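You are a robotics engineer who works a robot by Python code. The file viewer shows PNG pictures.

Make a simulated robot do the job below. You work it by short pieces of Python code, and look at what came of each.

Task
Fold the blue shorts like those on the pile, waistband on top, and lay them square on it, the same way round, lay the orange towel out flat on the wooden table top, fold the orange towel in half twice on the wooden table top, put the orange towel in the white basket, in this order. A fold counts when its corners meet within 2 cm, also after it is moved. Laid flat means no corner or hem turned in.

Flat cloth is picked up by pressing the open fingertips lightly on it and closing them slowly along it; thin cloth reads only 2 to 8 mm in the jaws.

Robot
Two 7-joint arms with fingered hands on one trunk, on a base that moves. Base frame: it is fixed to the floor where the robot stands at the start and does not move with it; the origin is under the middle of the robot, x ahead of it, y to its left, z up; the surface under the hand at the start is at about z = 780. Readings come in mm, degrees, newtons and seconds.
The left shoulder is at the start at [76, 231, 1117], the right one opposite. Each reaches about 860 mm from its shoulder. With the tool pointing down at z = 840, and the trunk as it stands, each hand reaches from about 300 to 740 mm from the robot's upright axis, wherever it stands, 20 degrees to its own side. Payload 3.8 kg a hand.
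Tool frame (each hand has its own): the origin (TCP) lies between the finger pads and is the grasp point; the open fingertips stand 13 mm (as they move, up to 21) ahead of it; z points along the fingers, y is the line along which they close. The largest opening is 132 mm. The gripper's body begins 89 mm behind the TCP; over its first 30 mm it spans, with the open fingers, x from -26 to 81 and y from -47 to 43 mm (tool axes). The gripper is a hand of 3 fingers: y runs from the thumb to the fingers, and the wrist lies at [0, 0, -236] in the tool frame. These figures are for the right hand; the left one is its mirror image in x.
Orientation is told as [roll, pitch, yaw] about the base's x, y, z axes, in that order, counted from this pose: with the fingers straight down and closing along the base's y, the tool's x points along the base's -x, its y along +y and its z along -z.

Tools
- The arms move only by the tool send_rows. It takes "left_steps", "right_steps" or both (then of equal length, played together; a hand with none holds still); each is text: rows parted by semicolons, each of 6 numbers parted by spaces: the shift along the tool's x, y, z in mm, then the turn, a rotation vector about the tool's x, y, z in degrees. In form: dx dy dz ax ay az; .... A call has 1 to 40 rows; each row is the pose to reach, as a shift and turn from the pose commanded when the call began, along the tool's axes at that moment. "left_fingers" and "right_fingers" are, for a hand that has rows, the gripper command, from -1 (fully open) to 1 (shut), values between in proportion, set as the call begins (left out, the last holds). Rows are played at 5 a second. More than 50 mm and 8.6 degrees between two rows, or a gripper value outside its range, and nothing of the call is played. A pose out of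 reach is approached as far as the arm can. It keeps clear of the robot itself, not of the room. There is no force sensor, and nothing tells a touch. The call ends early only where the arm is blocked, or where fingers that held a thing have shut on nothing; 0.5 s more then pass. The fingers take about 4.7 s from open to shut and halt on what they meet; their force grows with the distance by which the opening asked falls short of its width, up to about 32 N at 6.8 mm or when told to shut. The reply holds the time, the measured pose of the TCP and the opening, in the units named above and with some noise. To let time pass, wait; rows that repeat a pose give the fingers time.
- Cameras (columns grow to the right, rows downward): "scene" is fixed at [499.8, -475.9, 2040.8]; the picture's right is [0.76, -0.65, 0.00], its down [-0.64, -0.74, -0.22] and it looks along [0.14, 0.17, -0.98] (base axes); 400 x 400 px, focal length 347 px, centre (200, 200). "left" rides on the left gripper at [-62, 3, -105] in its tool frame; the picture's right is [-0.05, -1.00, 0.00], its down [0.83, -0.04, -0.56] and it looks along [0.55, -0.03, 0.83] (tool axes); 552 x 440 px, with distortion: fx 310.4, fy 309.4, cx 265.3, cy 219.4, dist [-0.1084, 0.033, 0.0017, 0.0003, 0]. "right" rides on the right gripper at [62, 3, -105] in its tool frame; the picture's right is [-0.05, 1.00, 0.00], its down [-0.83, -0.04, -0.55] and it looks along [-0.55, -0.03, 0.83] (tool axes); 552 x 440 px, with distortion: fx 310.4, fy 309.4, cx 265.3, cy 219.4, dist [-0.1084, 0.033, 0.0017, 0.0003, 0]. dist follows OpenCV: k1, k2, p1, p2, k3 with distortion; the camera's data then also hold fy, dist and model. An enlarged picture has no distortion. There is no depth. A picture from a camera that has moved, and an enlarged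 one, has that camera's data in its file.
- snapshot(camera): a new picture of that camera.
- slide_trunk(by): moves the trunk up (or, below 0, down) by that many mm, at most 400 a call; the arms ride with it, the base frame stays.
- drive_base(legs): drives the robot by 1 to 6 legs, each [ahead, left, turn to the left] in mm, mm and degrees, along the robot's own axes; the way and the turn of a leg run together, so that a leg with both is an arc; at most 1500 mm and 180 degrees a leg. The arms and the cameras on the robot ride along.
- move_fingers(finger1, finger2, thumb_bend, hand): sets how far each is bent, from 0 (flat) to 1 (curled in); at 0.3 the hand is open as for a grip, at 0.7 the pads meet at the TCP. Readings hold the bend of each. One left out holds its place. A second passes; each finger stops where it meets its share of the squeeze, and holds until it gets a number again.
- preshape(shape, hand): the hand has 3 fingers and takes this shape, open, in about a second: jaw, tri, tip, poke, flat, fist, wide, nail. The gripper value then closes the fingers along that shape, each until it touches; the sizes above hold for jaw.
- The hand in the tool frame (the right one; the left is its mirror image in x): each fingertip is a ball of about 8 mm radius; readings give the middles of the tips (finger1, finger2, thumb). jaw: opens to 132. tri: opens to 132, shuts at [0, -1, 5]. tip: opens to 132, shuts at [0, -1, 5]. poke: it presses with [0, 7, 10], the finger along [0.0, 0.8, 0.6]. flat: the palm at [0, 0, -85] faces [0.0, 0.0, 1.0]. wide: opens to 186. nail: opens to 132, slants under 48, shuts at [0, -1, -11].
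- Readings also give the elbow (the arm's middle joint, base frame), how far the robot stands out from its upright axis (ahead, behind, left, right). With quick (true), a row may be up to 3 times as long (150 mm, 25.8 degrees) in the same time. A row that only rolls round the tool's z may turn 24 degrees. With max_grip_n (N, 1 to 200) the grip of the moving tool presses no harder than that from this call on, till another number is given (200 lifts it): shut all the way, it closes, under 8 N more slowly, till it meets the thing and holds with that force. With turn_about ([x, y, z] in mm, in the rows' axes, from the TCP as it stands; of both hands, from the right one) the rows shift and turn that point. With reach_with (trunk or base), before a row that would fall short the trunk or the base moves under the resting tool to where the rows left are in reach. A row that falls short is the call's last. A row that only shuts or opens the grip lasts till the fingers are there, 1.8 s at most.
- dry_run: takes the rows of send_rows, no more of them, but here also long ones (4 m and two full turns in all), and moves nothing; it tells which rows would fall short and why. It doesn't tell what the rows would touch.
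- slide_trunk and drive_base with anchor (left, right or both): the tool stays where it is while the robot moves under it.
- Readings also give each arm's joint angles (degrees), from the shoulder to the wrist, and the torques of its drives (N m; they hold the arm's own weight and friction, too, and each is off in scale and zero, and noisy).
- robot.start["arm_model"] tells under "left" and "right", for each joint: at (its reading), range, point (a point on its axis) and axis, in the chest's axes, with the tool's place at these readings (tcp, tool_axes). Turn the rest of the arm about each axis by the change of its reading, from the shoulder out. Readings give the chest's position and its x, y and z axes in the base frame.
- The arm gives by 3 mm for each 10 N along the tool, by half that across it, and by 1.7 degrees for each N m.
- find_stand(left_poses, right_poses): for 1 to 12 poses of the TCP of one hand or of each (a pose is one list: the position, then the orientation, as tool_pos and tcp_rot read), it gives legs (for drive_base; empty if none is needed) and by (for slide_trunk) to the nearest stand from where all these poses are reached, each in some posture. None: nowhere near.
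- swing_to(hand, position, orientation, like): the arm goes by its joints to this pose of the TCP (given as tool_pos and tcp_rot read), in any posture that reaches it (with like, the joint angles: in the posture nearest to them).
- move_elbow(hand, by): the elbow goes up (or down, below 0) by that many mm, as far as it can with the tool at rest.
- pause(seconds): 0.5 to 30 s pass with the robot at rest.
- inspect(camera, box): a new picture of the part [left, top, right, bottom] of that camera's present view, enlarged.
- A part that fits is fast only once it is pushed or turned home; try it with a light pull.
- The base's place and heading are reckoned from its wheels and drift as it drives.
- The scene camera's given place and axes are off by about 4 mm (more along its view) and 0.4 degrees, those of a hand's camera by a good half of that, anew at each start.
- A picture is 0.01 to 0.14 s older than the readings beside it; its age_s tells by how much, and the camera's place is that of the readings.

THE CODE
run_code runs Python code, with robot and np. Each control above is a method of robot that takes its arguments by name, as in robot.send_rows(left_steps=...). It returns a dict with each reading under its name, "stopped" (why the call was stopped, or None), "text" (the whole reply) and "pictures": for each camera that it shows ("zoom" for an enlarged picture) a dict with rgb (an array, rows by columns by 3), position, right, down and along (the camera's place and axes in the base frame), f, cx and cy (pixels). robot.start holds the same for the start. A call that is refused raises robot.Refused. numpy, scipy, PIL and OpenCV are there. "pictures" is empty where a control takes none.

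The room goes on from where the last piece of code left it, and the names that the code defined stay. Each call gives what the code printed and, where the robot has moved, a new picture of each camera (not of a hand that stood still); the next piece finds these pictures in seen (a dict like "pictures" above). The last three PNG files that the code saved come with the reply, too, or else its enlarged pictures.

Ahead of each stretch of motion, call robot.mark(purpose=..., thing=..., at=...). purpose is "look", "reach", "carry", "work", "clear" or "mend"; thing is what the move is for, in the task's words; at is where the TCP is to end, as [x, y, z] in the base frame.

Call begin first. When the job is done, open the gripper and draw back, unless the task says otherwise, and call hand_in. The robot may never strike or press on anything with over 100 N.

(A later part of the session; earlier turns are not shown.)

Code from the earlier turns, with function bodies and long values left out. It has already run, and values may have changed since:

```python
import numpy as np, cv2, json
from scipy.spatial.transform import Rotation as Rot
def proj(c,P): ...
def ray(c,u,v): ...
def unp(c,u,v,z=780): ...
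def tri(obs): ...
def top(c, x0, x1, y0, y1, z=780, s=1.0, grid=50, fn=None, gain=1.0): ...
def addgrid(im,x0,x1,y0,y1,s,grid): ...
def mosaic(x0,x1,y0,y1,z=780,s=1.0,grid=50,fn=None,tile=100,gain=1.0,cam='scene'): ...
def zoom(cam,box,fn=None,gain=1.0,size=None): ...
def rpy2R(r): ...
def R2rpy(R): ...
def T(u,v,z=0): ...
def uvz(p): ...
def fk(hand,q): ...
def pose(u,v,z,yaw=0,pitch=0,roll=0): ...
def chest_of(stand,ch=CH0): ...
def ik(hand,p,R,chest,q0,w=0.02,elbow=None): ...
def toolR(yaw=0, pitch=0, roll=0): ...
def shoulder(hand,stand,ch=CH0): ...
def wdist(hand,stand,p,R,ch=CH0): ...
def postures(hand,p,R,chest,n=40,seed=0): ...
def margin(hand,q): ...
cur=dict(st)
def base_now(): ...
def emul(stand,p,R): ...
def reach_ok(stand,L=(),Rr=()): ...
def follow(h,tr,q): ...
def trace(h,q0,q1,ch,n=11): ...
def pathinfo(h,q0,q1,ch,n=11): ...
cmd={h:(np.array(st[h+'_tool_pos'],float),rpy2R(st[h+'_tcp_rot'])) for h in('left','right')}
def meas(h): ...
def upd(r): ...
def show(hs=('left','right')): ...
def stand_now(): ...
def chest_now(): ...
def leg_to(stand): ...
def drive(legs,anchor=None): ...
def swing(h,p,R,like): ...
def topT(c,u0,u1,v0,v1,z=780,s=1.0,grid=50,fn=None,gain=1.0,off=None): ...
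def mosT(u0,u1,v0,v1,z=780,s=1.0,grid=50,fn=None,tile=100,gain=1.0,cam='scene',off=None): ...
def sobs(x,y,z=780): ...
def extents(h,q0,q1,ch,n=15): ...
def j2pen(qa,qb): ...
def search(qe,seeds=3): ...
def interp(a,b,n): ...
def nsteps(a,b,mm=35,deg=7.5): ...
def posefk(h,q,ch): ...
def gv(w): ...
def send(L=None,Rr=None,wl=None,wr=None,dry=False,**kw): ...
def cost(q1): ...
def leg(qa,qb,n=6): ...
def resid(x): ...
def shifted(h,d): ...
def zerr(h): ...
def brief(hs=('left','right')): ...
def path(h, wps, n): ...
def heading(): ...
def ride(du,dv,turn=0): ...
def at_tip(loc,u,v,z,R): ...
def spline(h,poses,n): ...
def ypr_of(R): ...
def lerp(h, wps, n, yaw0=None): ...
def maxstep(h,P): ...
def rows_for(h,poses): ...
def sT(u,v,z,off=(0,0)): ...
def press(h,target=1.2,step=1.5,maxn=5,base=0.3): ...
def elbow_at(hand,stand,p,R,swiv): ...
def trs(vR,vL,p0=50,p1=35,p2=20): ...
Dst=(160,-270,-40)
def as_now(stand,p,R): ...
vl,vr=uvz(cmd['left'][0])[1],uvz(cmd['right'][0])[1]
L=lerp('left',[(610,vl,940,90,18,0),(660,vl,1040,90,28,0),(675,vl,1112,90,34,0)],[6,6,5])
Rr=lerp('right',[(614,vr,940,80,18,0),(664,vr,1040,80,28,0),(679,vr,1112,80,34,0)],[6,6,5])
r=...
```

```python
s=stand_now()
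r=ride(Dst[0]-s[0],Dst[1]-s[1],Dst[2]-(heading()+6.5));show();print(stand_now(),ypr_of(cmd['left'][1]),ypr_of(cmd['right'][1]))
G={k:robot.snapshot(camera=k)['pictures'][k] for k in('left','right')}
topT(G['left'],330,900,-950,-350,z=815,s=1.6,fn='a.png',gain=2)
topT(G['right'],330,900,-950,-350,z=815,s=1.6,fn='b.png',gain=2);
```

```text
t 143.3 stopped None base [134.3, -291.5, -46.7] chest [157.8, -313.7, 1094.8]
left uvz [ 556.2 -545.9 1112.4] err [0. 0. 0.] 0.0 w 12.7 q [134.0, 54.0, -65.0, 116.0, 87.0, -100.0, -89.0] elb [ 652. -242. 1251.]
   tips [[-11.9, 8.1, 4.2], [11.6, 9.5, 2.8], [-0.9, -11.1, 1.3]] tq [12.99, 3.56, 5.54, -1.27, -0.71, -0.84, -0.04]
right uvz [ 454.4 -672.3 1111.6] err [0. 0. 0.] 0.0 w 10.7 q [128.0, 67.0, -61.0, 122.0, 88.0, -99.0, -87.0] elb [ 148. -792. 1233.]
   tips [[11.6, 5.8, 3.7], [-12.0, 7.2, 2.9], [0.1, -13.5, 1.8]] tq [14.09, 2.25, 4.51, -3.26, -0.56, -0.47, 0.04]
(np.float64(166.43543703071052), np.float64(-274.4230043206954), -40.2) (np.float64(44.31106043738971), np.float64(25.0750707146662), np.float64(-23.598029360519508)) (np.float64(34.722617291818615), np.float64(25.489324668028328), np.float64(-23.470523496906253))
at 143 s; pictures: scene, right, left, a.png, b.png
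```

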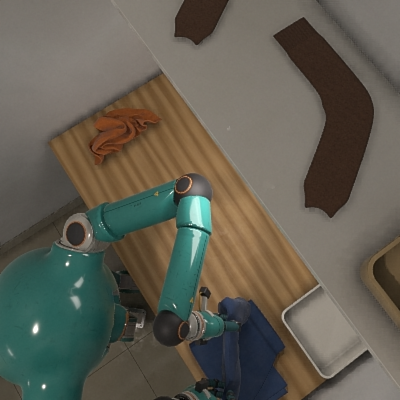

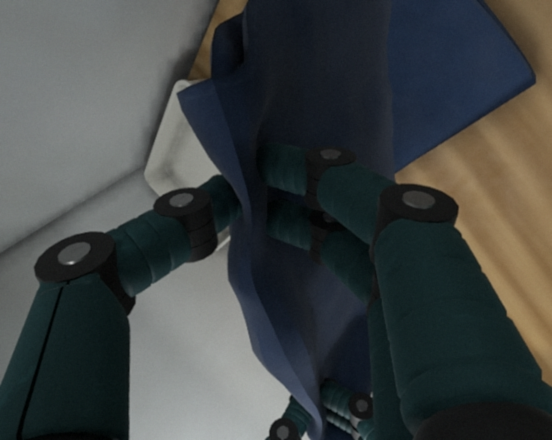

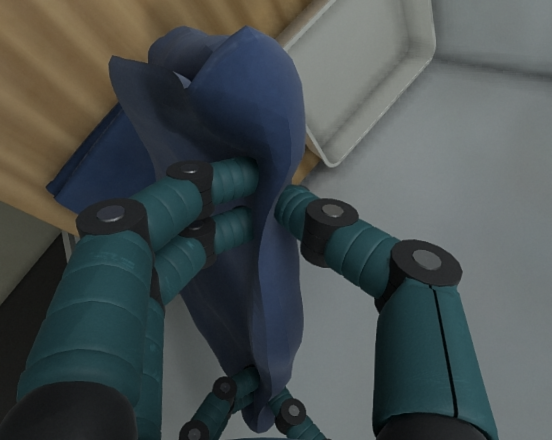

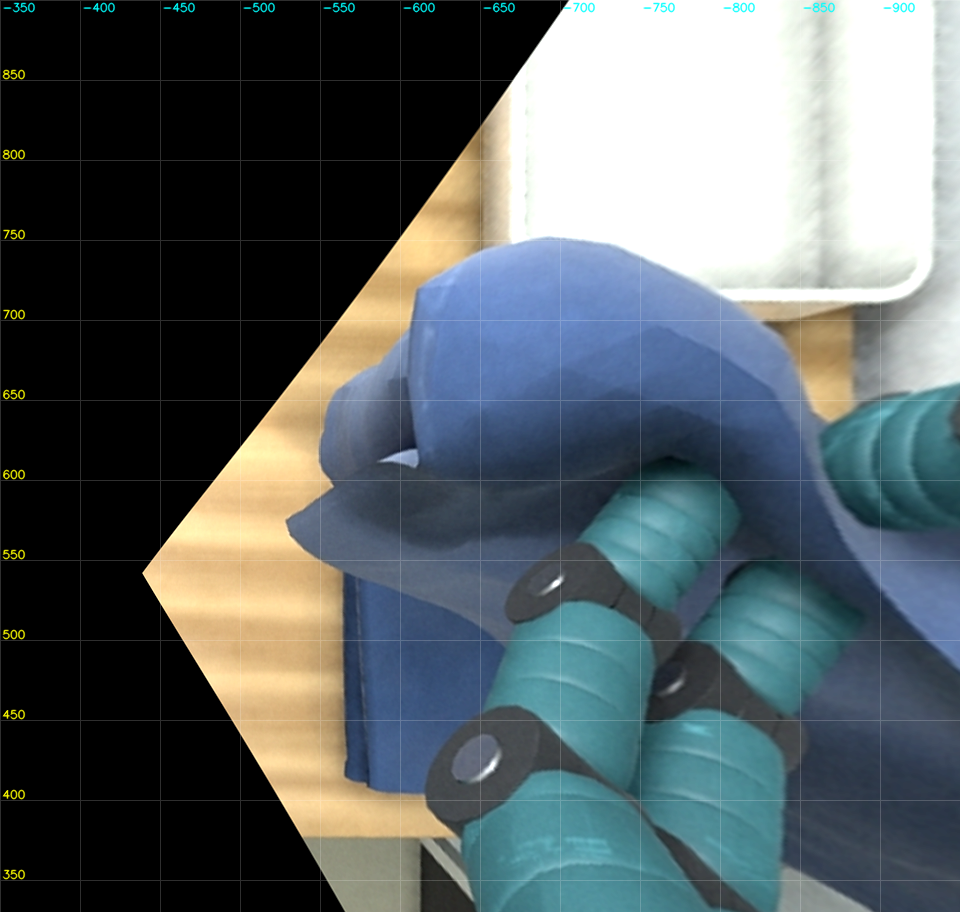

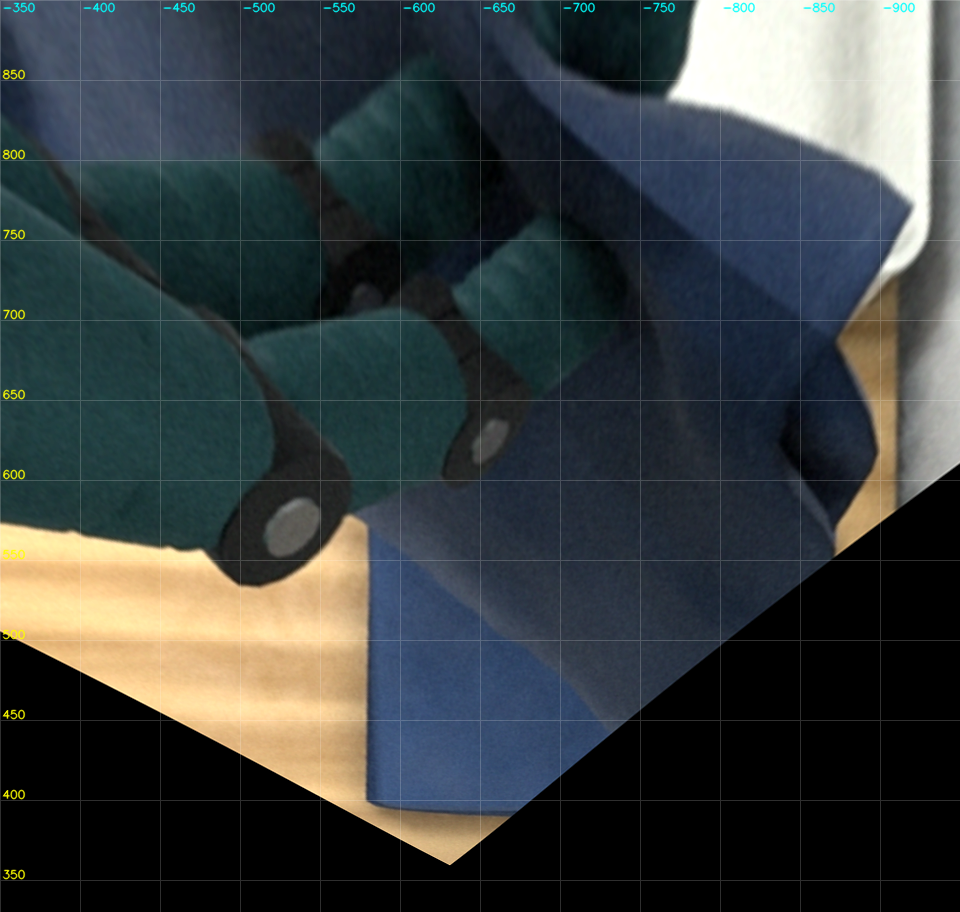

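```python
def pair(uc,vc,z,ang,pitch,half=81.2,du=(3.5,-3.5)):
    a=np.radians(ang);d=np.array([-np.sin(a),np.cos(a)])*half
    Rz=Rot.from_euler('z',ang,degrees=True).as_matrix()
    return (T(uc+d[0]+du[0],vc+d[1],z),Rz@toolR(90,pitch,0)),(T(uc-d[0]+du[1],vc-d[1],z),Rz@toolR(80,pitch,0))
W1=[pair(590,-665,1112,-19,42,du=(0,0)),pair(684,-710,1105,1,50)]
W2=[pair(680,-710,1062,1,47),pair(600,-711,995,1,38),pair(487,-712,905,1,28),pair(434,-713,846,1,24)]
L1=spline('left',[w[0] for w in W1],[6,6]);R1=spline('right',[w[1] for w in W1],[6,6])
La=spline('left',[w[0] for w in W1+W2],[6,6,3,5,7,5]);Ra=spline('right',[w[1] for w in W1+W2],[6,6,3,5,7,5])
print([round(np.linalg.norm(a[0]-b[0])) for a,b in zip(La,Ra)])
for h,tr in(('right',Ra),('left',La)):
    for q,e,pts in follow(h,[(chest_now(),)+x for x in tr[1::3]],np.array(cur[h+'_joint angles'])): print('  ',h,q.round(),round(e,1),uvz(pts[3]).round())
r=send(L=La,Rr=Ra,dry=True)
```

```text
[162, 162, 162, 162, 162, 162, 162, 162, 162, 162, 162, 162, 162, 162, 162, 162, 162, 162, 162, 162, 162, 162, 162, 162, 162, 162, 162, 162, 162, 162, 162, 162]
   right [125.  68. -61. 118.  83. -92. -99.] 0.0 [ 143. -798. 1219.]
   right [ 121.   67.  -61.  108.   79.  -81. -117.] 0.0 [ 148. -803. 1201.]
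   right [ 117.   62.  -61.   93.   80.  -70. -136.] 0.0 [ 175. -801. 1181.]
   right [ 114.   54.  -58.   74.   85.  -62. -160.] 0.0 [ 218. -788. 1160.]
   right [ 112.   53.  -58.   73.   87.  -60. -166.] 0.0 [ 220. -790. 1145.]
   right [ 108.   56.  -60.   78.   87.  -61. -164.] 0.0 [ 204. -799. 1132.]
   right [ 104.   63.  -61.   89.   87.  -63. -160.] 0.0 [ 159. -815. 1125.]
   right [ 100.   70.  -62.   98.   88.  -63. -159.] 0.0 [ 120. -823. 1119.]
   right [  95.   75.  -63.  105.   88.  -62. -158.] 0.0 [  85. -827. 1116.]
   right [  91.   79.  -64.  110.   86.  -60. -158.] 0.0 [  59. -827. 1112.]
   right [  87.   82.  -66.  112.   84.  -58. -158.] 0.0 [  42. -826. 1106.]
   left [ 135.   51.  -68.  112.   83. -102.  -85.] 0.0 [ 646. -257. 1253.]
   left [ 136.   47.  -73.  104.   77. -105.  -80.] 0.0 [ 635. -281. 1253.]
   left [ 136.   41.  -78.   93.   72. -107.  -78.] 0.0 [ 621. -307. 1249.]
   left [ 136.   35.  -83.   80.   67. -108.  -77.] 0.0 [ 602. -338. 1241.]
   left [ 134.   33.  -84.   78.   67. -108.  -73.] 0.0 [ 602. -348. 1226.]
   left [ 130.   32.  -83.   81.   69. -107.  -68.] 0.0 [ 606. -353. 1206.]
   left [ 128.   28.  -81.   85.   73. -108.  -60.] 0.0 [ 598. -369. 1187.]
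   left [ 125.   24.  -79.   87.   75. -108.  -53.] 0.0 [ 588. -385. 1165.]
   left [ 122.   19.  -79.   88.   76. -107.  -47.] 0.0 [ 575. -401. 1141.]
   left [ 119.   15.  -80.   88.   75. -105.  -42.] 0.0 [ 561. -413. 1118.]
   left [ 116.   11.  -81.   87.   74. -102.  -40.] 0.0 [ 548. -421. 1095.]
every row is in reach
left fingertips at the last pose, as now bent (base frame): [[356.0, -665.0, 839.0], [353.0, -688.0, 840.0], [372.0, -678.0, 850.0]]
right fingertips at the last pose, as now bent (base frame): [[332.0, -848.0, 839.0], [337.0, -825.0, 841.0], [351.0, -842.0, 849.0]]
at 145 s; pictures: scene
```

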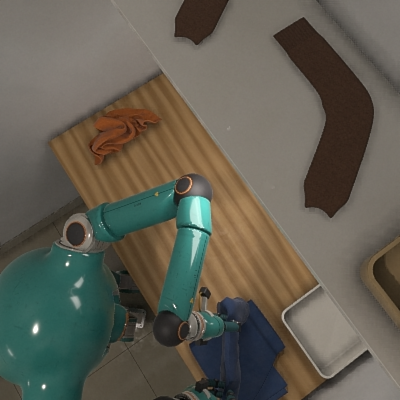

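```python
print(len(La),len(Ra))
for h in ['left','right']:
    print(h, uvz(cmd[h][0]).round(1), np.round(ypr_of(cmd[h][1]),1))
for i in range(0,len(La),2):
    print(i, uvz(La[i][0]).round(0), np.round(ypr_of(La[i][1]),0), uvz(Ra[i][0]).round(0), np.round(ypr_of(Ra[i][1]),0))
r=robot.snapshot(camera='scene')
from PIL import Image
Image.fromarray(r['pictures']['scene']['rgb']).resize((1000,1000),Image.LANCZOS).save('s.png')
```

```text
32 32
left [ 556.2 -545.9 1112.4] [ 44.3  25.1 -23.6]
right [ 454.4 -672.3 1111.6] [ 34.7  25.5 -23.5]
0 [ 566. -553. 1112.] [ 47.  28. -23.] [ 472. -685. 1112.] [ 38.  28. -23.]
2 [ 585. -567. 1112.] [ 54.  32. -21.] [ 508. -710. 1112.] [ 44.  33. -21.]
4 [ 606. -581. 1112.] [ 61.  37. -18.] [ 545. -732. 1112.] [ 51.  37. -18.]
6 [ 629. -596. 1112.] [ 69.  41. -14.] [ 585. -752. 1112.] [ 59.  41. -14.]
8 [ 659. -614. 1110.] [77. 45. -9.] [ 637. -774. 1110.] [67. 45. -9.]
10 [ 682. -627. 1107.] [86. 49. -2.] [ 676. -789. 1107.] [76. 49. -2.]
12 [ 686. -629. 1096.] [92. 49.  1.] [ 681. -791. 1096.] [82. 49.  1.]
14 [ 682. -629. 1062.] [91. 47.  1.] [ 678. -791. 1062.] [81. 47.  1.]
16 [ 660. -629. 1035.] [91. 43.  1.] [ 656. -791. 1035.] [81. 43.  1.]
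18 [ 620. -630. 1008.] [91. 40.  1.] [ 616. -792. 1008.] [81. 40.  1.]
20 [ 586. -630.  982.] [91. 37.  1.] [ 581. -792.  982.] [81. 37.  1.]
22 [ 551. -630.  956.] [91. 34.  1.] [ 547. -793.  956.] [81. 34.  1.]
24 [ 518. -630.  930.] [91. 31.  1.] [ 514. -793.  930.] [81. 31.  1.]
26 [ 489. -631.  905.] [91. 28.  1.] [ 485. -793.  905.] [81. 28.  1.]
28 [ 465. -631.  881.] [91. 26.  0.] [ 461. -794.  881.] [81. 26.  0.]
30 [ 445. -632.  857.] [91. 25.  0.] [ 441. -794.  857.] [81. 25.  0.]
at 145 s; pictures: s.png
```

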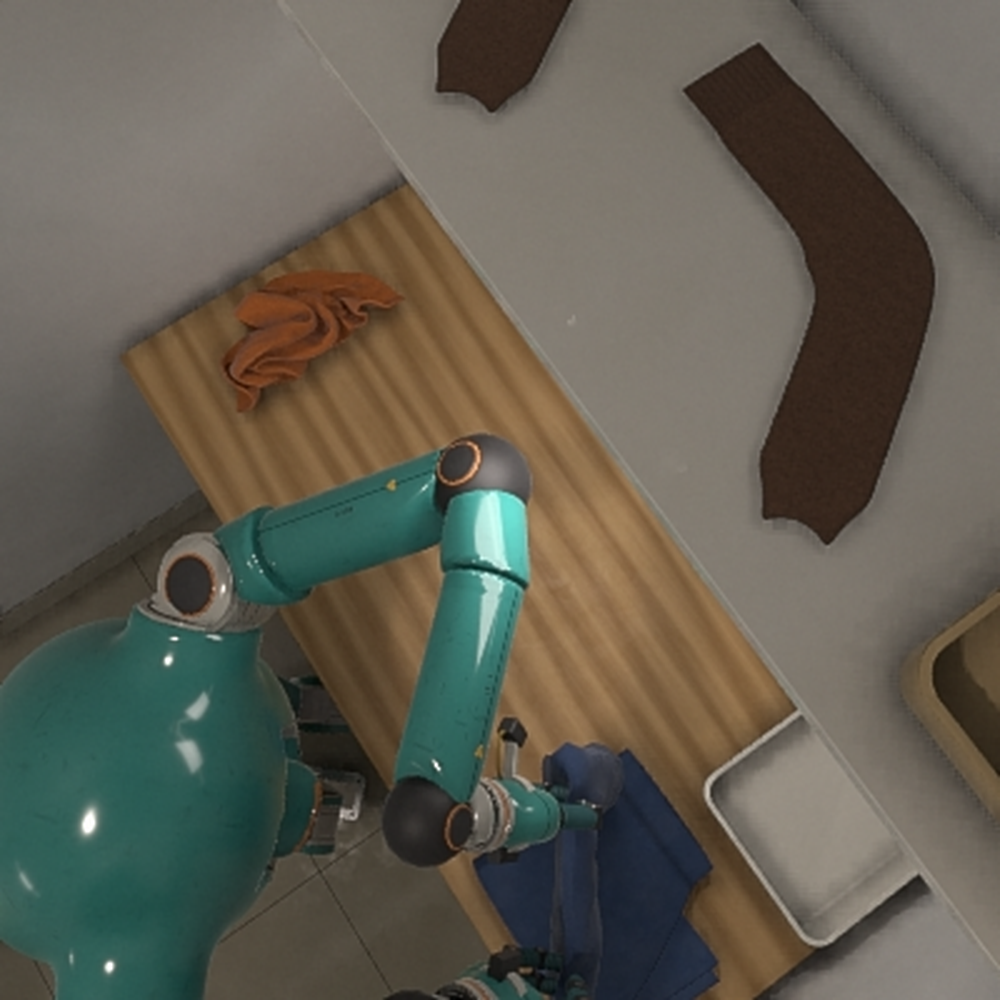

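```python
robot.mark(purpose='carry',thing='blue shorts',at=[float(x) for x in La[-1][0]])
r=send(L=La[:12],Rr=Ra[:12]);show()
mosT(350,850,-950,-450,z=815,s=1.8,fn='a.png',gain=1.6)
```

```text
t 148.3 stopped None base [134.2, -291.4, -46.8] chest [157.6, -313.8, 1095.2]
left uvz [ 686.4 -628.8 1105.1] err [ 0.3 -0.   0.1] 0.2 w 12.7 q [141.0, 33.0, -92.0, 76.0, 73.0, -104.0, -73.0] elb [ 584. -344. 1261.]
   tips [[-12.3, 9.0, 3.3], [11.6, 9.5, 2.8], [-0.9, -11.1, 1.3]] tq [16.79, 5.94, 4.88, -1.14, -0.83, -0.91, 0.09]
right uvz [ 681.3 -791.2 1104.7] err [-0.6  0.  -0.3] 0.3 w 10.6 q [113.0, 53.0, -57.0, 72.0, 88.0, -60.0, -166.0] elb [ 220. -788. 1155.]
   tips [[11.6, 5.8, 3.7], [-12.0, 7.2, 2.9], [0.1, -13.5, 1.8]] tq [20.61, 5.07, 5.83, -0.54, -0.4, 0.89, -0.01]
at 149 s; pictures: scene, right, left, a.png
```

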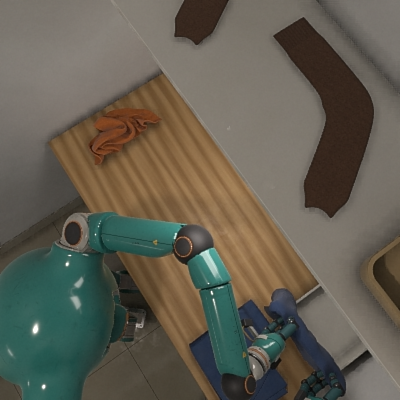

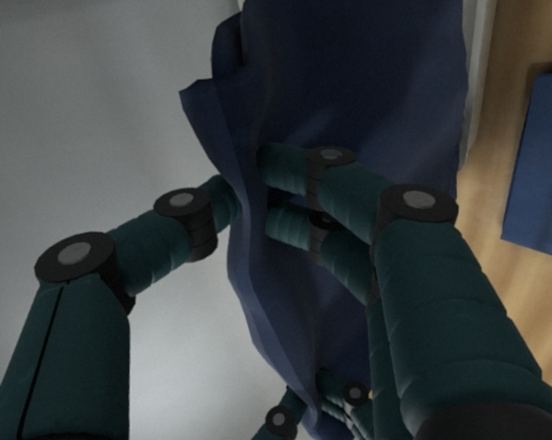

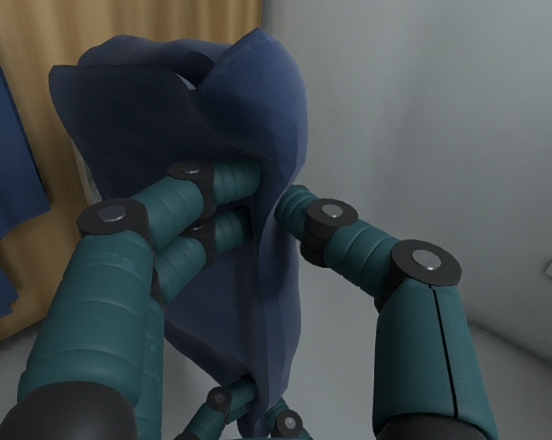

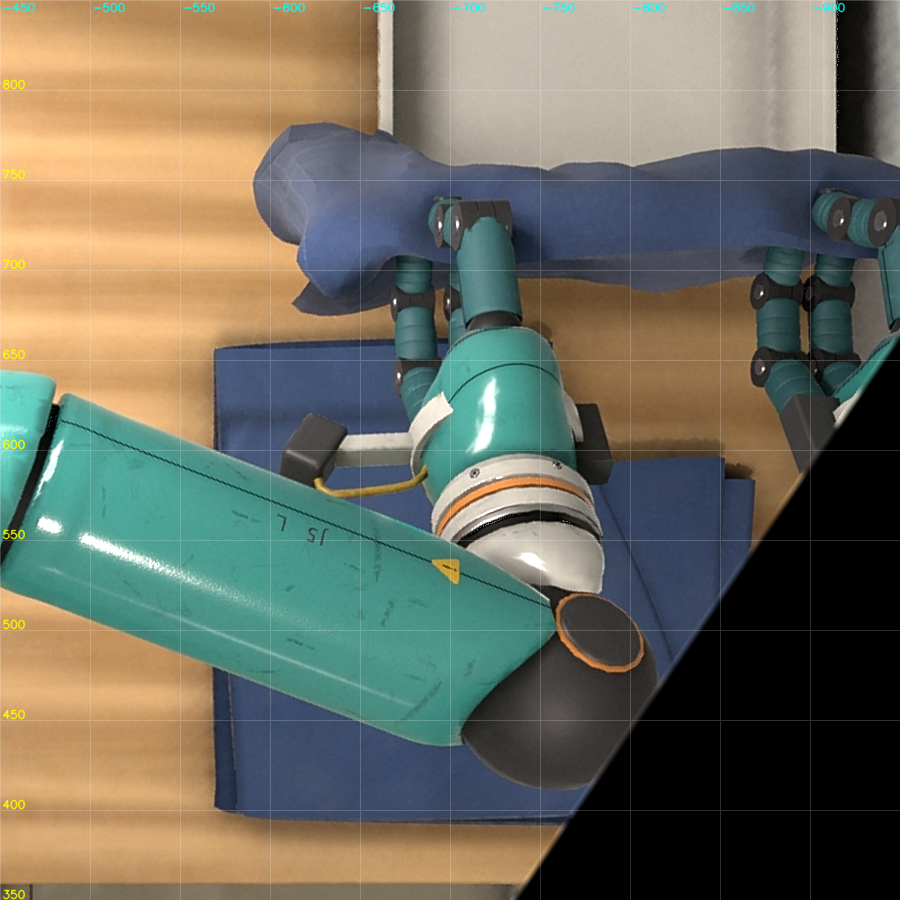

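```python
a=zoom('left',[0,40,240,330],'l.png',gain=1.8)
b=zoom('right',[330,0,552,260],'r.png',gain=1.8)
c=seen['left']
for uv in [(75,150),(100,215),(55,70)]:
    for z in [830,860,900]:
        print(uv,z,uvz(unp(c,uv,z)).round())
c=seen['right']
for uv in [(465,165),(468,50),(456,200)]:
    for z in [830,860,900]:
        print(uv,z,uvz(unp(c,uv,z)).round())
```

```text
Traceback (most recent call last):
  File "code99", line 6, in <module>
    print(uv,z,uvz(unp(c,uv,z)).round())
                   ~~~^^^^^^^^
  File "code2", line 17, in unp
    d=ray(c,u,v); return c['position']+d*(z-c['position'][2])/d[2]
  File "code2", line 11, in ray
    x=(u-c['cx'])/c['f']; y=(v-c['cy'])/c.get('fy',c['f'])
       ~^~~~~~~~
TypeError: unsupported operand type(s) for -: 'tuple' and 'float'
at 151 s; pictures: l.png, r.png
```

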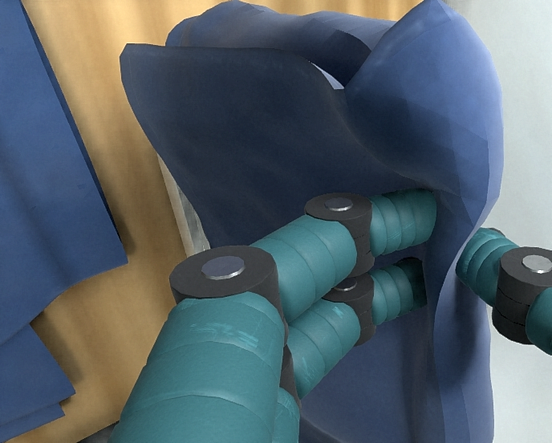

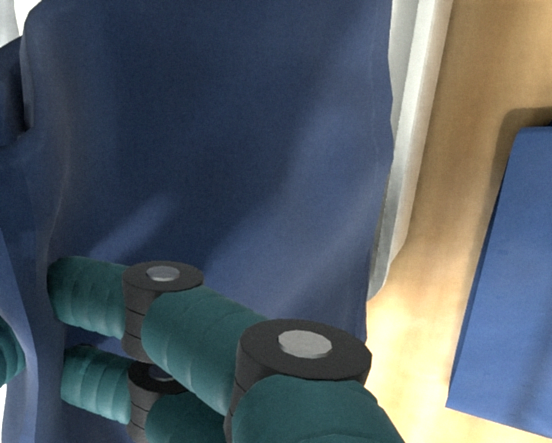

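```python
c=seen['left']
print('cam',uvz(c['position']).round())
for uv in [(50,68),(75,150),(100,215),(80,55),(122,35)]:
    print(uv,[uvz(unp(c,*uv,z)).round().tolist() for z in [830,860,900,950]])
c=seen['right']
print('cam',uvz(c['position']).round())
for uv in [(465,165),(468,50),(456,200),(490,50),(478,50)]:
    print(uv,[uvz(unp(c,*uv,z)).round().tolist() for z in [830,860,900,950]])
mosT(600,850,-850,-520,z=857,s=3,fn='a.png',gain=1.8)
mosT(600,850,-850,-520,z=857,s=3,fn='b.png',gain=1.8,cam='right')
mosT(600,850,-850,-520,z=857,s=3,fn='c.png',gain=1.8,cam='left')
```

```text
cam [ 602. -568. 1169.]
(50, 68) [[703.0, -608.0, 830.0], [694.0, -604.0, 860.0], [682.0, -600.0, 900.0], [667.0, -594.0, 950.0]]
(75, 150) [[707.0, -688.0, 830.0], [698.0, -678.0, 860.0], [685.0, -663.0, 900.0], [670.0, -646.0, 950.0]]
(100, 215) [[716.0, -773.0, 830.0], [706.0, -755.0, 860.0], [692.0, -731.0, 900.0], [675.0, -700.0, 950.0]]
(80, 55) [[732.0, -598.0, 830.0], [721.0, -596.0, 860.0], [705.0, -592.0, 900.0], [686.0, -588.0, 950.0]]
(122, 35) [[778.0, -582.0, 830.0], [762.0, -580.0, 860.0], [742.0, -579.0, 900.0], [716.0, -577.0, 950.0]]
cam [ 594. -853. 1162.]
(465, 165) [[703.0, -679.0, 830.0], [693.0, -695.0, 860.0], [680.0, -716.0, 900.0], [663.0, -742.0, 950.0]]
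(468, 50) [[713.0, -795.0, 830.0], [702.0, -800.0, 860.0], [688.0, -807.0, 900.0], [670.0, -816.0, 950.0]]
(456, 200) [[707.0, -633.0, 830.0], [697.0, -653.0, 860.0], [683.0, -679.0, 900.0], [666.0, -712.0, 950.0]]
(490, 50) [[695.0, -794.0, 830.0], [686.0, -799.0, 860.0], [673.0, -806.0, 900.0], [658.0, -815.0, 950.0]]
(478, 50) [[704.0, -794.0, 830.0], [694.0, -800.0, 860.0], [681.0, -807.0, 900.0], [664.0, -816.0, 950.0]]
at 151 s; pictures: a.png, b.png, c.png
```

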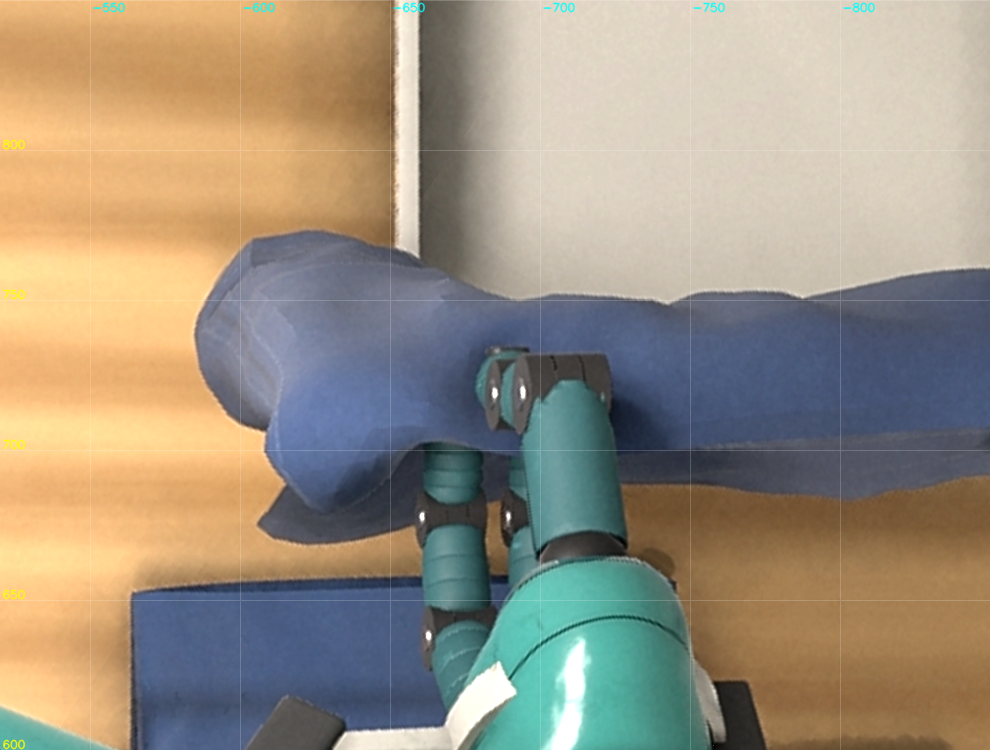

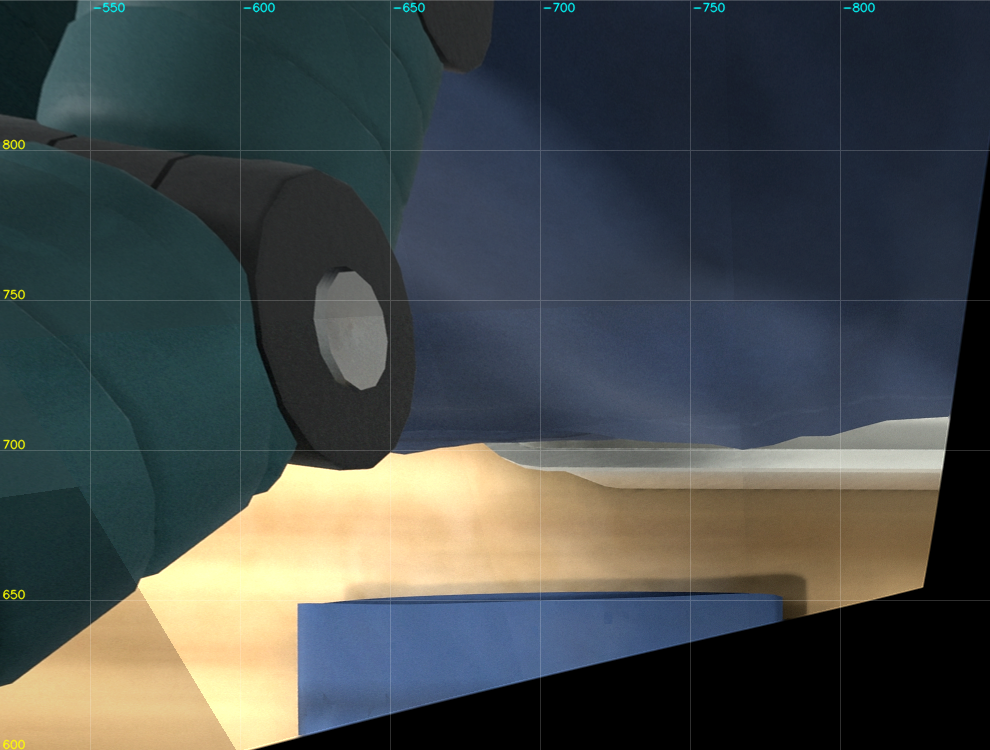

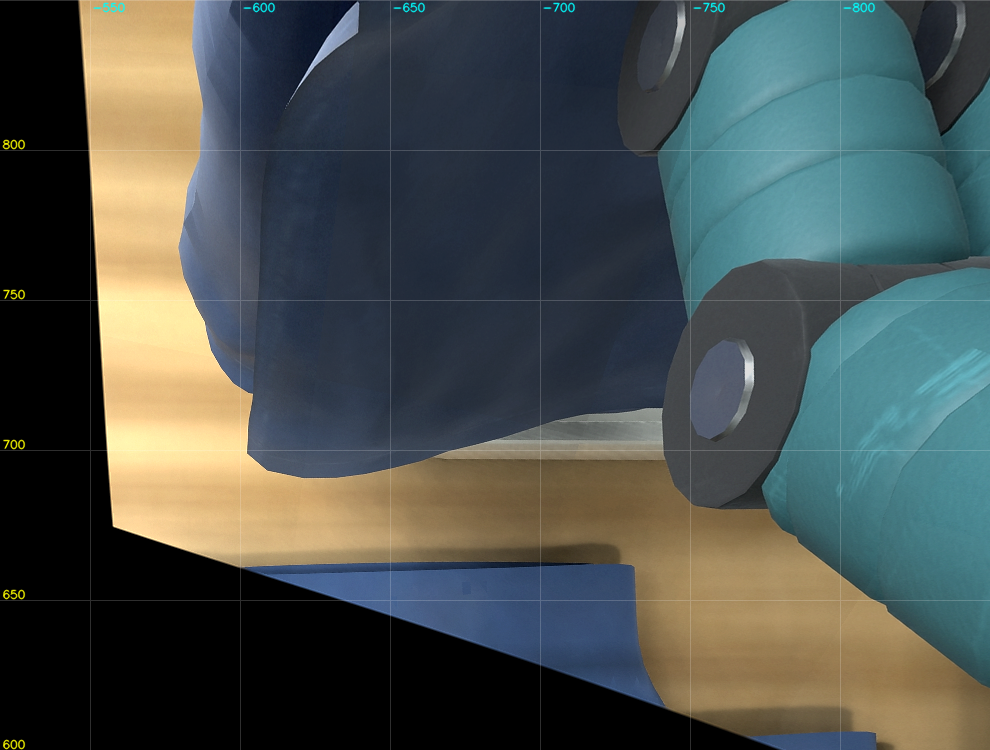

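```python
W=[(642,-710.3,1068,0.6,45),(598,-710.6,1000,0.6,39),(540,-711.2,945,0.5,33),(487,-712,903,0.4,28),(434,-713,846,0.3,24)]
print(np.round(uvz(La[-1][0]),1),np.round(uvz(Ra[-1][0]),1),np.round(ypr_of(La[-1][1]),1),np.round(ypr_of(Ra[-1][1]),1))
pp=[pair(*w) for w in W]
ns=[4,4,4,4,5]
Lb=spline('left',[p[0] for p in pp],ns);Rb=spline('right',[p[1] for p in pp],ns)
print(np.round(uvz(Lb[-1][0]),1),np.round(uvz(Rb[-1][0]),1),np.round(ypr_of(Lb[-1][1]),1),np.round(ypr_of(Rb[-1][1]),1))
send(L=Lb,Rr=Rb,dry=True);
```

```text
[ 436.1 -631.8  846. ] [ 431.9 -794.2  846. ] [91.1 24.   0.4] [81.1 24.   0.4]
[ 437.1 -631.8  846. ] [ 430.9 -794.2  846. ] [90.3 24.   0.1] [80.3 24.   0.1]
every row is in reach
left fingertips at the last pose, as now bent (base frame): [[357.0, -665.0, 840.0], [354.0, -688.0, 840.0], [373.0, -678.0, 850.0]]
right fingertips at the last pose, as now bent (base frame): [[331.0, -848.0, 839.0], [336.0, -825.0, 841.0], [350.0, -842.0, 849.0]]
at 151 s; pictures: scene
```

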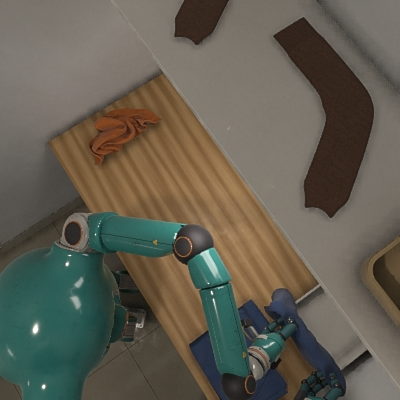

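```python
W=[(642,-710.3,1068,1.4,45),(598,-710.6,1000,1.3,39),(540,-711.2,945,1.2,33),(487,-712,903,1.1,28),(434,-713,846,1.1,24)]
pp=[pair(*w) for w in W]
Lb=spline('left',[p[0] for p in pp],ns);Rb=spline('right',[p[1] for p in pp],ns)
robot.mark(purpose='carry',thing='blue shorts',at=[float(x) for x in Lb[-1][0]])
r=send(L=Lb,Rr=Rb);show()
mosT(350,800,-950,-500,z=825,s=2,fn='a.png',gain=1.7);
```

```text
t 155.9 stopped None base [134.2, -291.4, -46.8] chest [157.1, -313.6, 1095.8]
left uvz [ 435.1 -632.4  845.7] err [-0.9 -0.6 -0.3] 0.3 w 12.0 q [124.0, 12.0, -90.0, 86.0, 83.0, -93.0, -38.0] elb [ 538. -426. 1139.]
   tips [[-11.4, 9.3, 3.6], [11.9, 8.7, 4.1], [-0.3, -10.2, 0.4]] tq [14.28, 3.39, 5.66, 0.82, 0.46, -0.47, 0.1]
right uvz [ 431.1 -793.8  845.7] err [-0.9  0.4 -0.3] 0.1 w 10.7 q [86.0, 82.0, -66.0, 113.0, 84.0, -58.0, -158.0] elb [  40. -826. 1105.]
   tips [[11.6, 5.8, 3.7], [-12.0, 7.2, 2.9], [0.1, -13.5, 1.8]] tq [13.38, 6.34, 5.89, -1.28, -0.33, 0.23, -0.02]
at 156 s; pictures: scene, right, left, a.png
```

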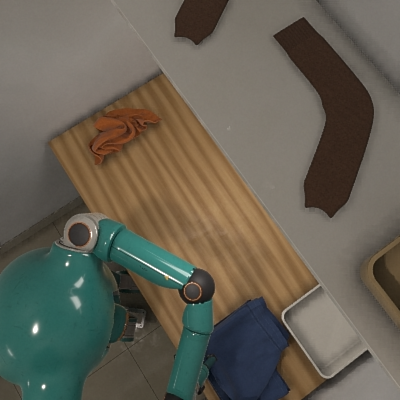

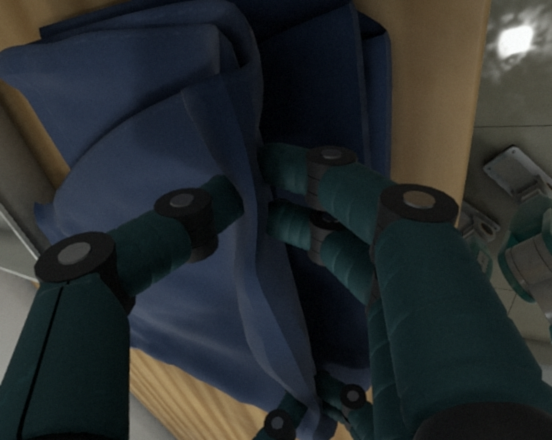

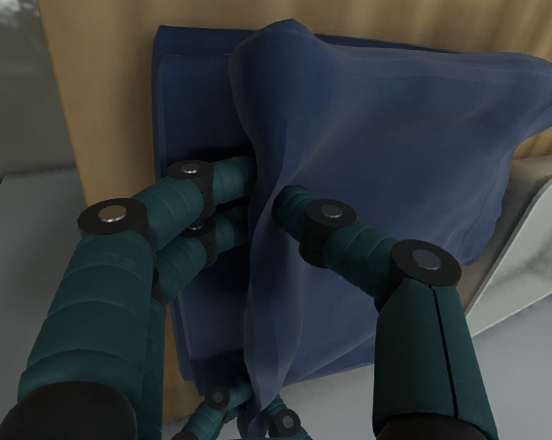

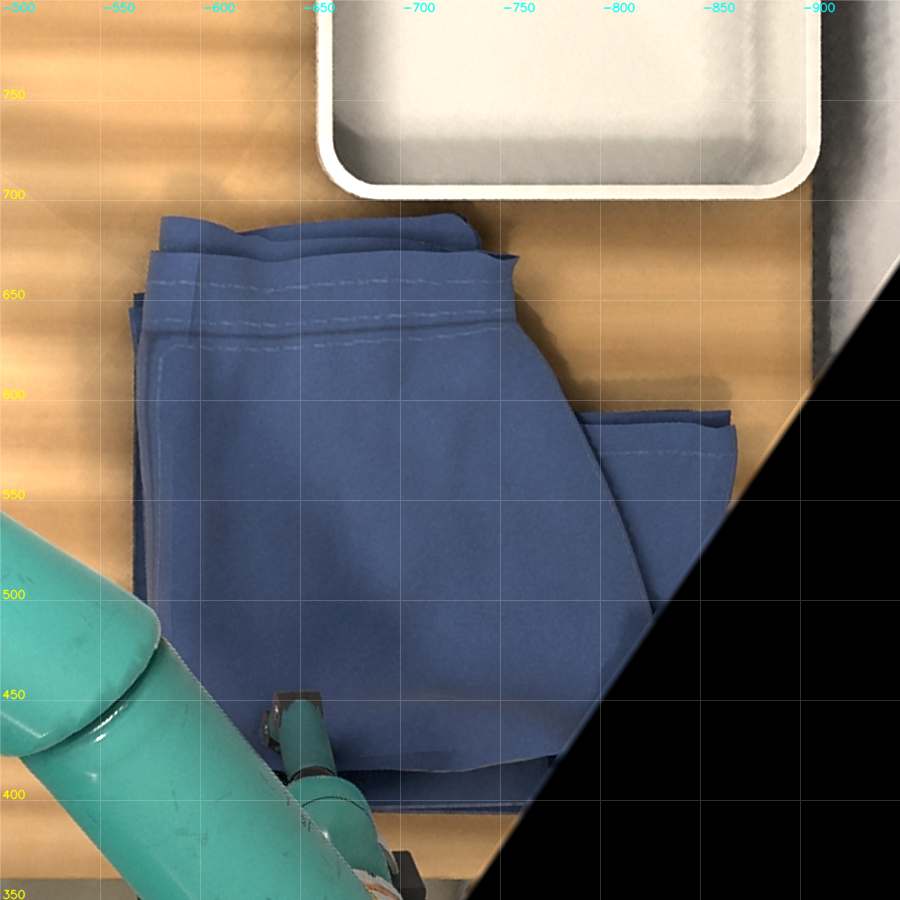

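```python
mosT(600,720,-800,-560,z=820,s=4.5,fn='a.png',gain=1.9,tile=60,grid=20)
zoom('left',[420,100,552,300],'l.png',gain=2)
zoom('right',[0,130,160,330],'r.png',gain=2);
```

```text
at 156 s; pictures: a.png, l.png, r.png
```

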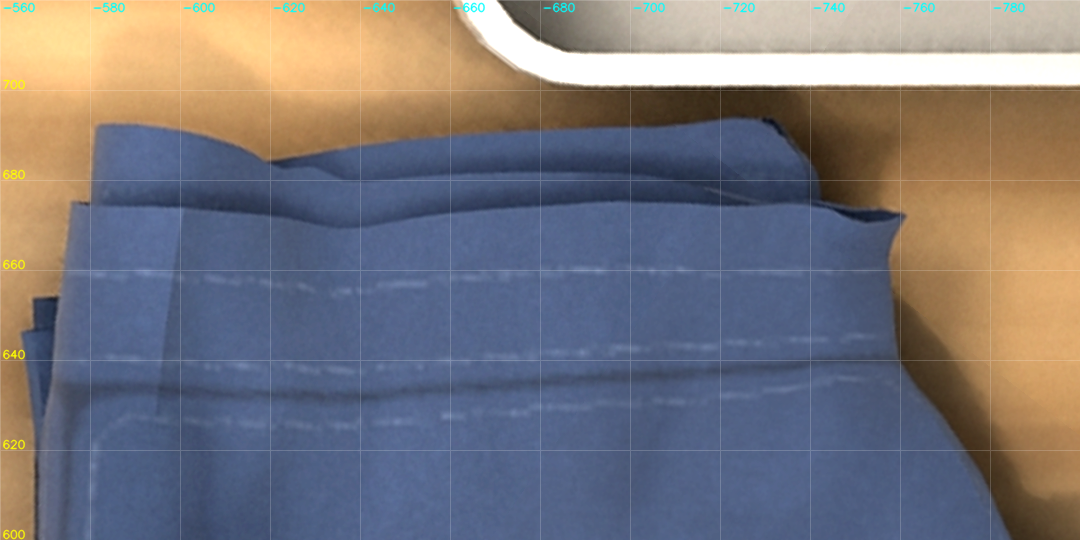

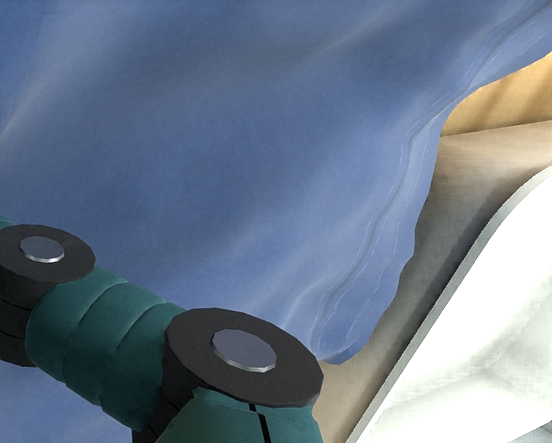

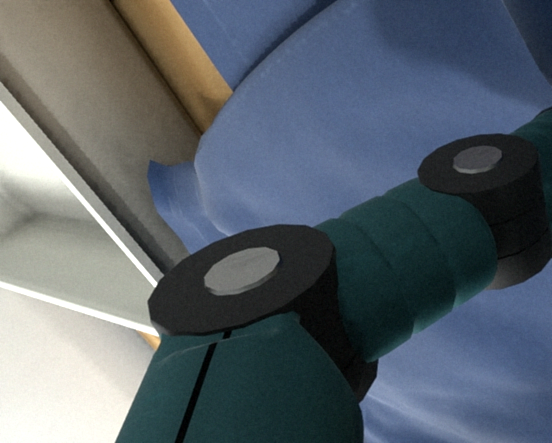

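```python
p1=pair(424,-712.6,841,1.1,22);p2=pair(417,-712.4,836,1.1,20)
Lb=spline('left',[p1[0],p2[0]],[2,2]);Rb=spline('right',[p1[1],p2[1]],[2,2])
robot.mark(purpose='carry',thing='blue shorts',at=[float(x) for x in Lb[-1][0]])
r=send(L=Lb,Rr=Rb);show()
mosT(350,720,-900,-530,z=825,s=2.6,fn='a.png',gain=1.7);
```

```text
t 157.3 stopped None base [134.2, -291.4, -46.8] chest [157.7, -313.7, 1094.0]
left uvz [ 418.4 -631.8  836. ] err [-0.5 -0.6  0. ] 0.2 w 12.0 q [124.0, 12.0, -90.0, 87.0, 85.0, -90.0, -37.0] elb [ 538. -426. 1134.]
   tips [[-11.9, 9.8, 3.8], [11.9, 8.7, 4.1], [-0.3, -10.2, 0.4]] tq [13.44, 3.68, 6.12, 1.37, 0.85, -0.71, 0.1]
right uvz [ 414.2 -793.4  836.6] err [-0.9  0.2  0.6] 0.3 w 10.7 q [87.0, 82.0, -66.0, 113.0, 85.0, -61.0, -158.0] elb [  39. -826. 1105.]
   tips [[11.6, 5.8, 3.7], [-12.0, 7.2, 2.9], [-0.4, -12.2, 2.1]] tq [12.43, 6.16, 5.4, -1.28, -0.56, 0.13, 0.04]
at 157 s; pictures: scene, right, left, a.png
```

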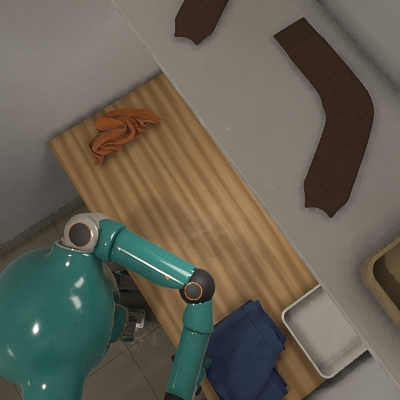

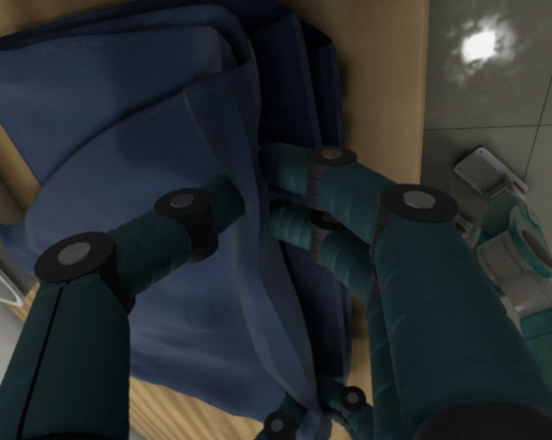

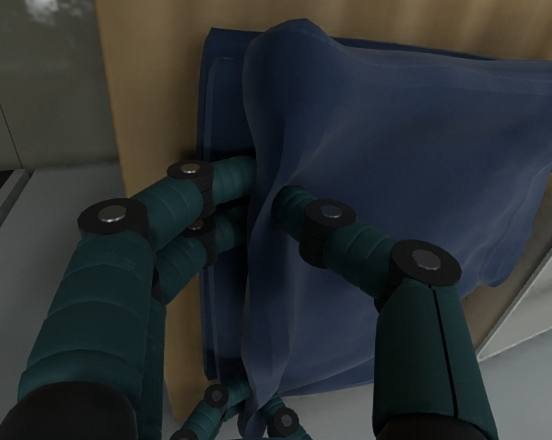

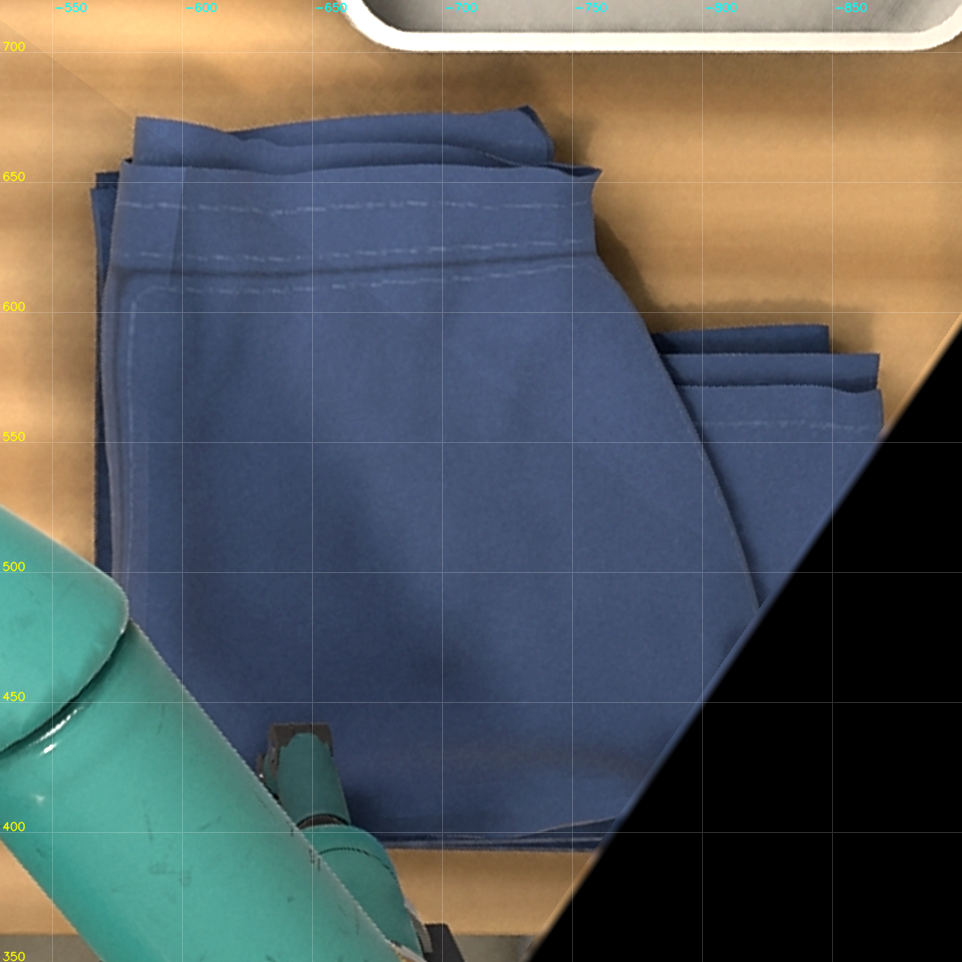

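```python
def thumb_loc(w):
    return np.array([0.2,-(w/2+8.5)*0.99,3.5+8*4*(w/132)*(1-w/132)*0.9])
out={}
for h,yaw in (('left',91),('right',81)):
    p,R=cmd[h]
    t0=uvz(p+R@np.array(cur[h+'_fingertips'][2]))
    print(h,'thumb now',t0.round(1))
    rows=[]
    n=7
    for i in range(1,n+1):
        f=i/n; w=12+(50-12)*min(1,f*1.05)
        Rr_=toolR(yaw,20-14*f,0)
        loc=thumb_loc(w)*f+ (1-f)*(thumb_loc(w)+np.array(cur[h+'_fingertips'][2])-thumb_loc(12))
        rows.append(at_tip(loc,t0[0]-6*f,t0[1],t0[2]+0.5*f,Rr_))
    out[h]=rows
    for p,R in rows[::2]: print(uvz(p).round(1),np.round(ypr_of(R),1))
send(L=out['left'],Rr=out['right'],dry=True);
```

```text
left thumb now [ 428.7 -630.7  839.1]
[ 414.2 -631.2  837. ] [91. 18. -0.]
[ 405.  -631.2  839.5] [91. 14. -0.]
[ 396.1 -631.1  842.7] [91. 10.  0.]
[ 388.6 -631.1  846.4] [91.  6. -0.]
right thumb now [ 427.2 -795.1  838.2]
[ 410.7 -793.   837. ] [81. 18. -0.]
[ 402.4 -791.8  839.3] [81. 14. -0.]
[ 394.3 -790.7  842.2] [81. 10.  0.]
[ 387.5 -789.7  845.5] [81.  6. -0.]
every row is in reach
left fingertips at the last pose, as now bent (base frame): [[306.0, -658.0, 841.0], [305.0, -682.0, 841.0], [324.0, -672.0, 846.0]]
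right fingertips at the last pose, as now bent (base frame): [[286.0, -839.0, 841.0], [292.0, -815.0, 842.0], [307.0, -832.0, 845.0]]
at 157 s; pictures: scene
```

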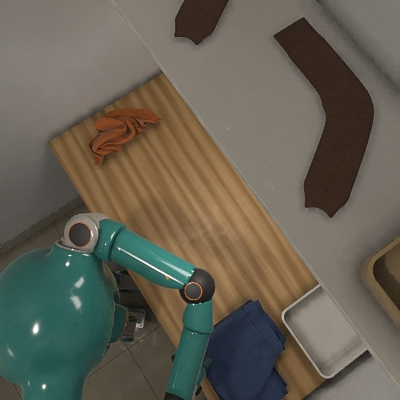

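```python
robot.mark(purpose='clear',thing='blue shorts',at=[float(x) for x in out['left'][-1][0]])
Lb=[shifted('left',(-0.5,0,0)),shifted('left',(-1.2,0,0))]+out['left'];Rb=[shifted('right',(-0.5,0,0)),shifted('right',(-1.2,0,0))]+out['right']
r=send(L=Lb,Rr=Rb,wl=50,wr=50);show()
mosT(350,720,-900,-530,z=825,s=2.6,fn='a.png',gain=1.7);
```

```text
t 160.3 stopped None base [134.2, -291.4, -46.8] chest [157.7, -313.6, 1094.0]
left uvz [ 388.5 -630.9  846.6] err [-0.1  0.2  0.2] 0.2 w 51.3 q [120.0, 16.0, -83.0, 88.0, 90.0, -86.0, -41.0] elb [ 563. -411. 1122.]
   tips [[-11.8, 32.9, 4.8], [12.0, 32.9, 4.9], [0.6, -34.7, 4.5]] tq [15.71, 3.38, 6.5, 1.01, 0.08, -0.13, 0.0]
right uvz [ 387.1 -789.7  845.6] err [-0.5  0.   0.1] 0.3 w 50.2 q [93.0, 78.0, -68.0, 109.0, 90.0, -78.0, -158.0] elb [  66. -827. 1111.]
   tips [[11.5, 32.3, 6.4], [-12.1, 33.3, 4.7], [-0.3, -35.5, 3.9]] tq [14.27, 4.44, 5.78, -0.77, 0.06, 0.17, -0.02]
at 160 s; pictures: scene, right, left, a.png
```

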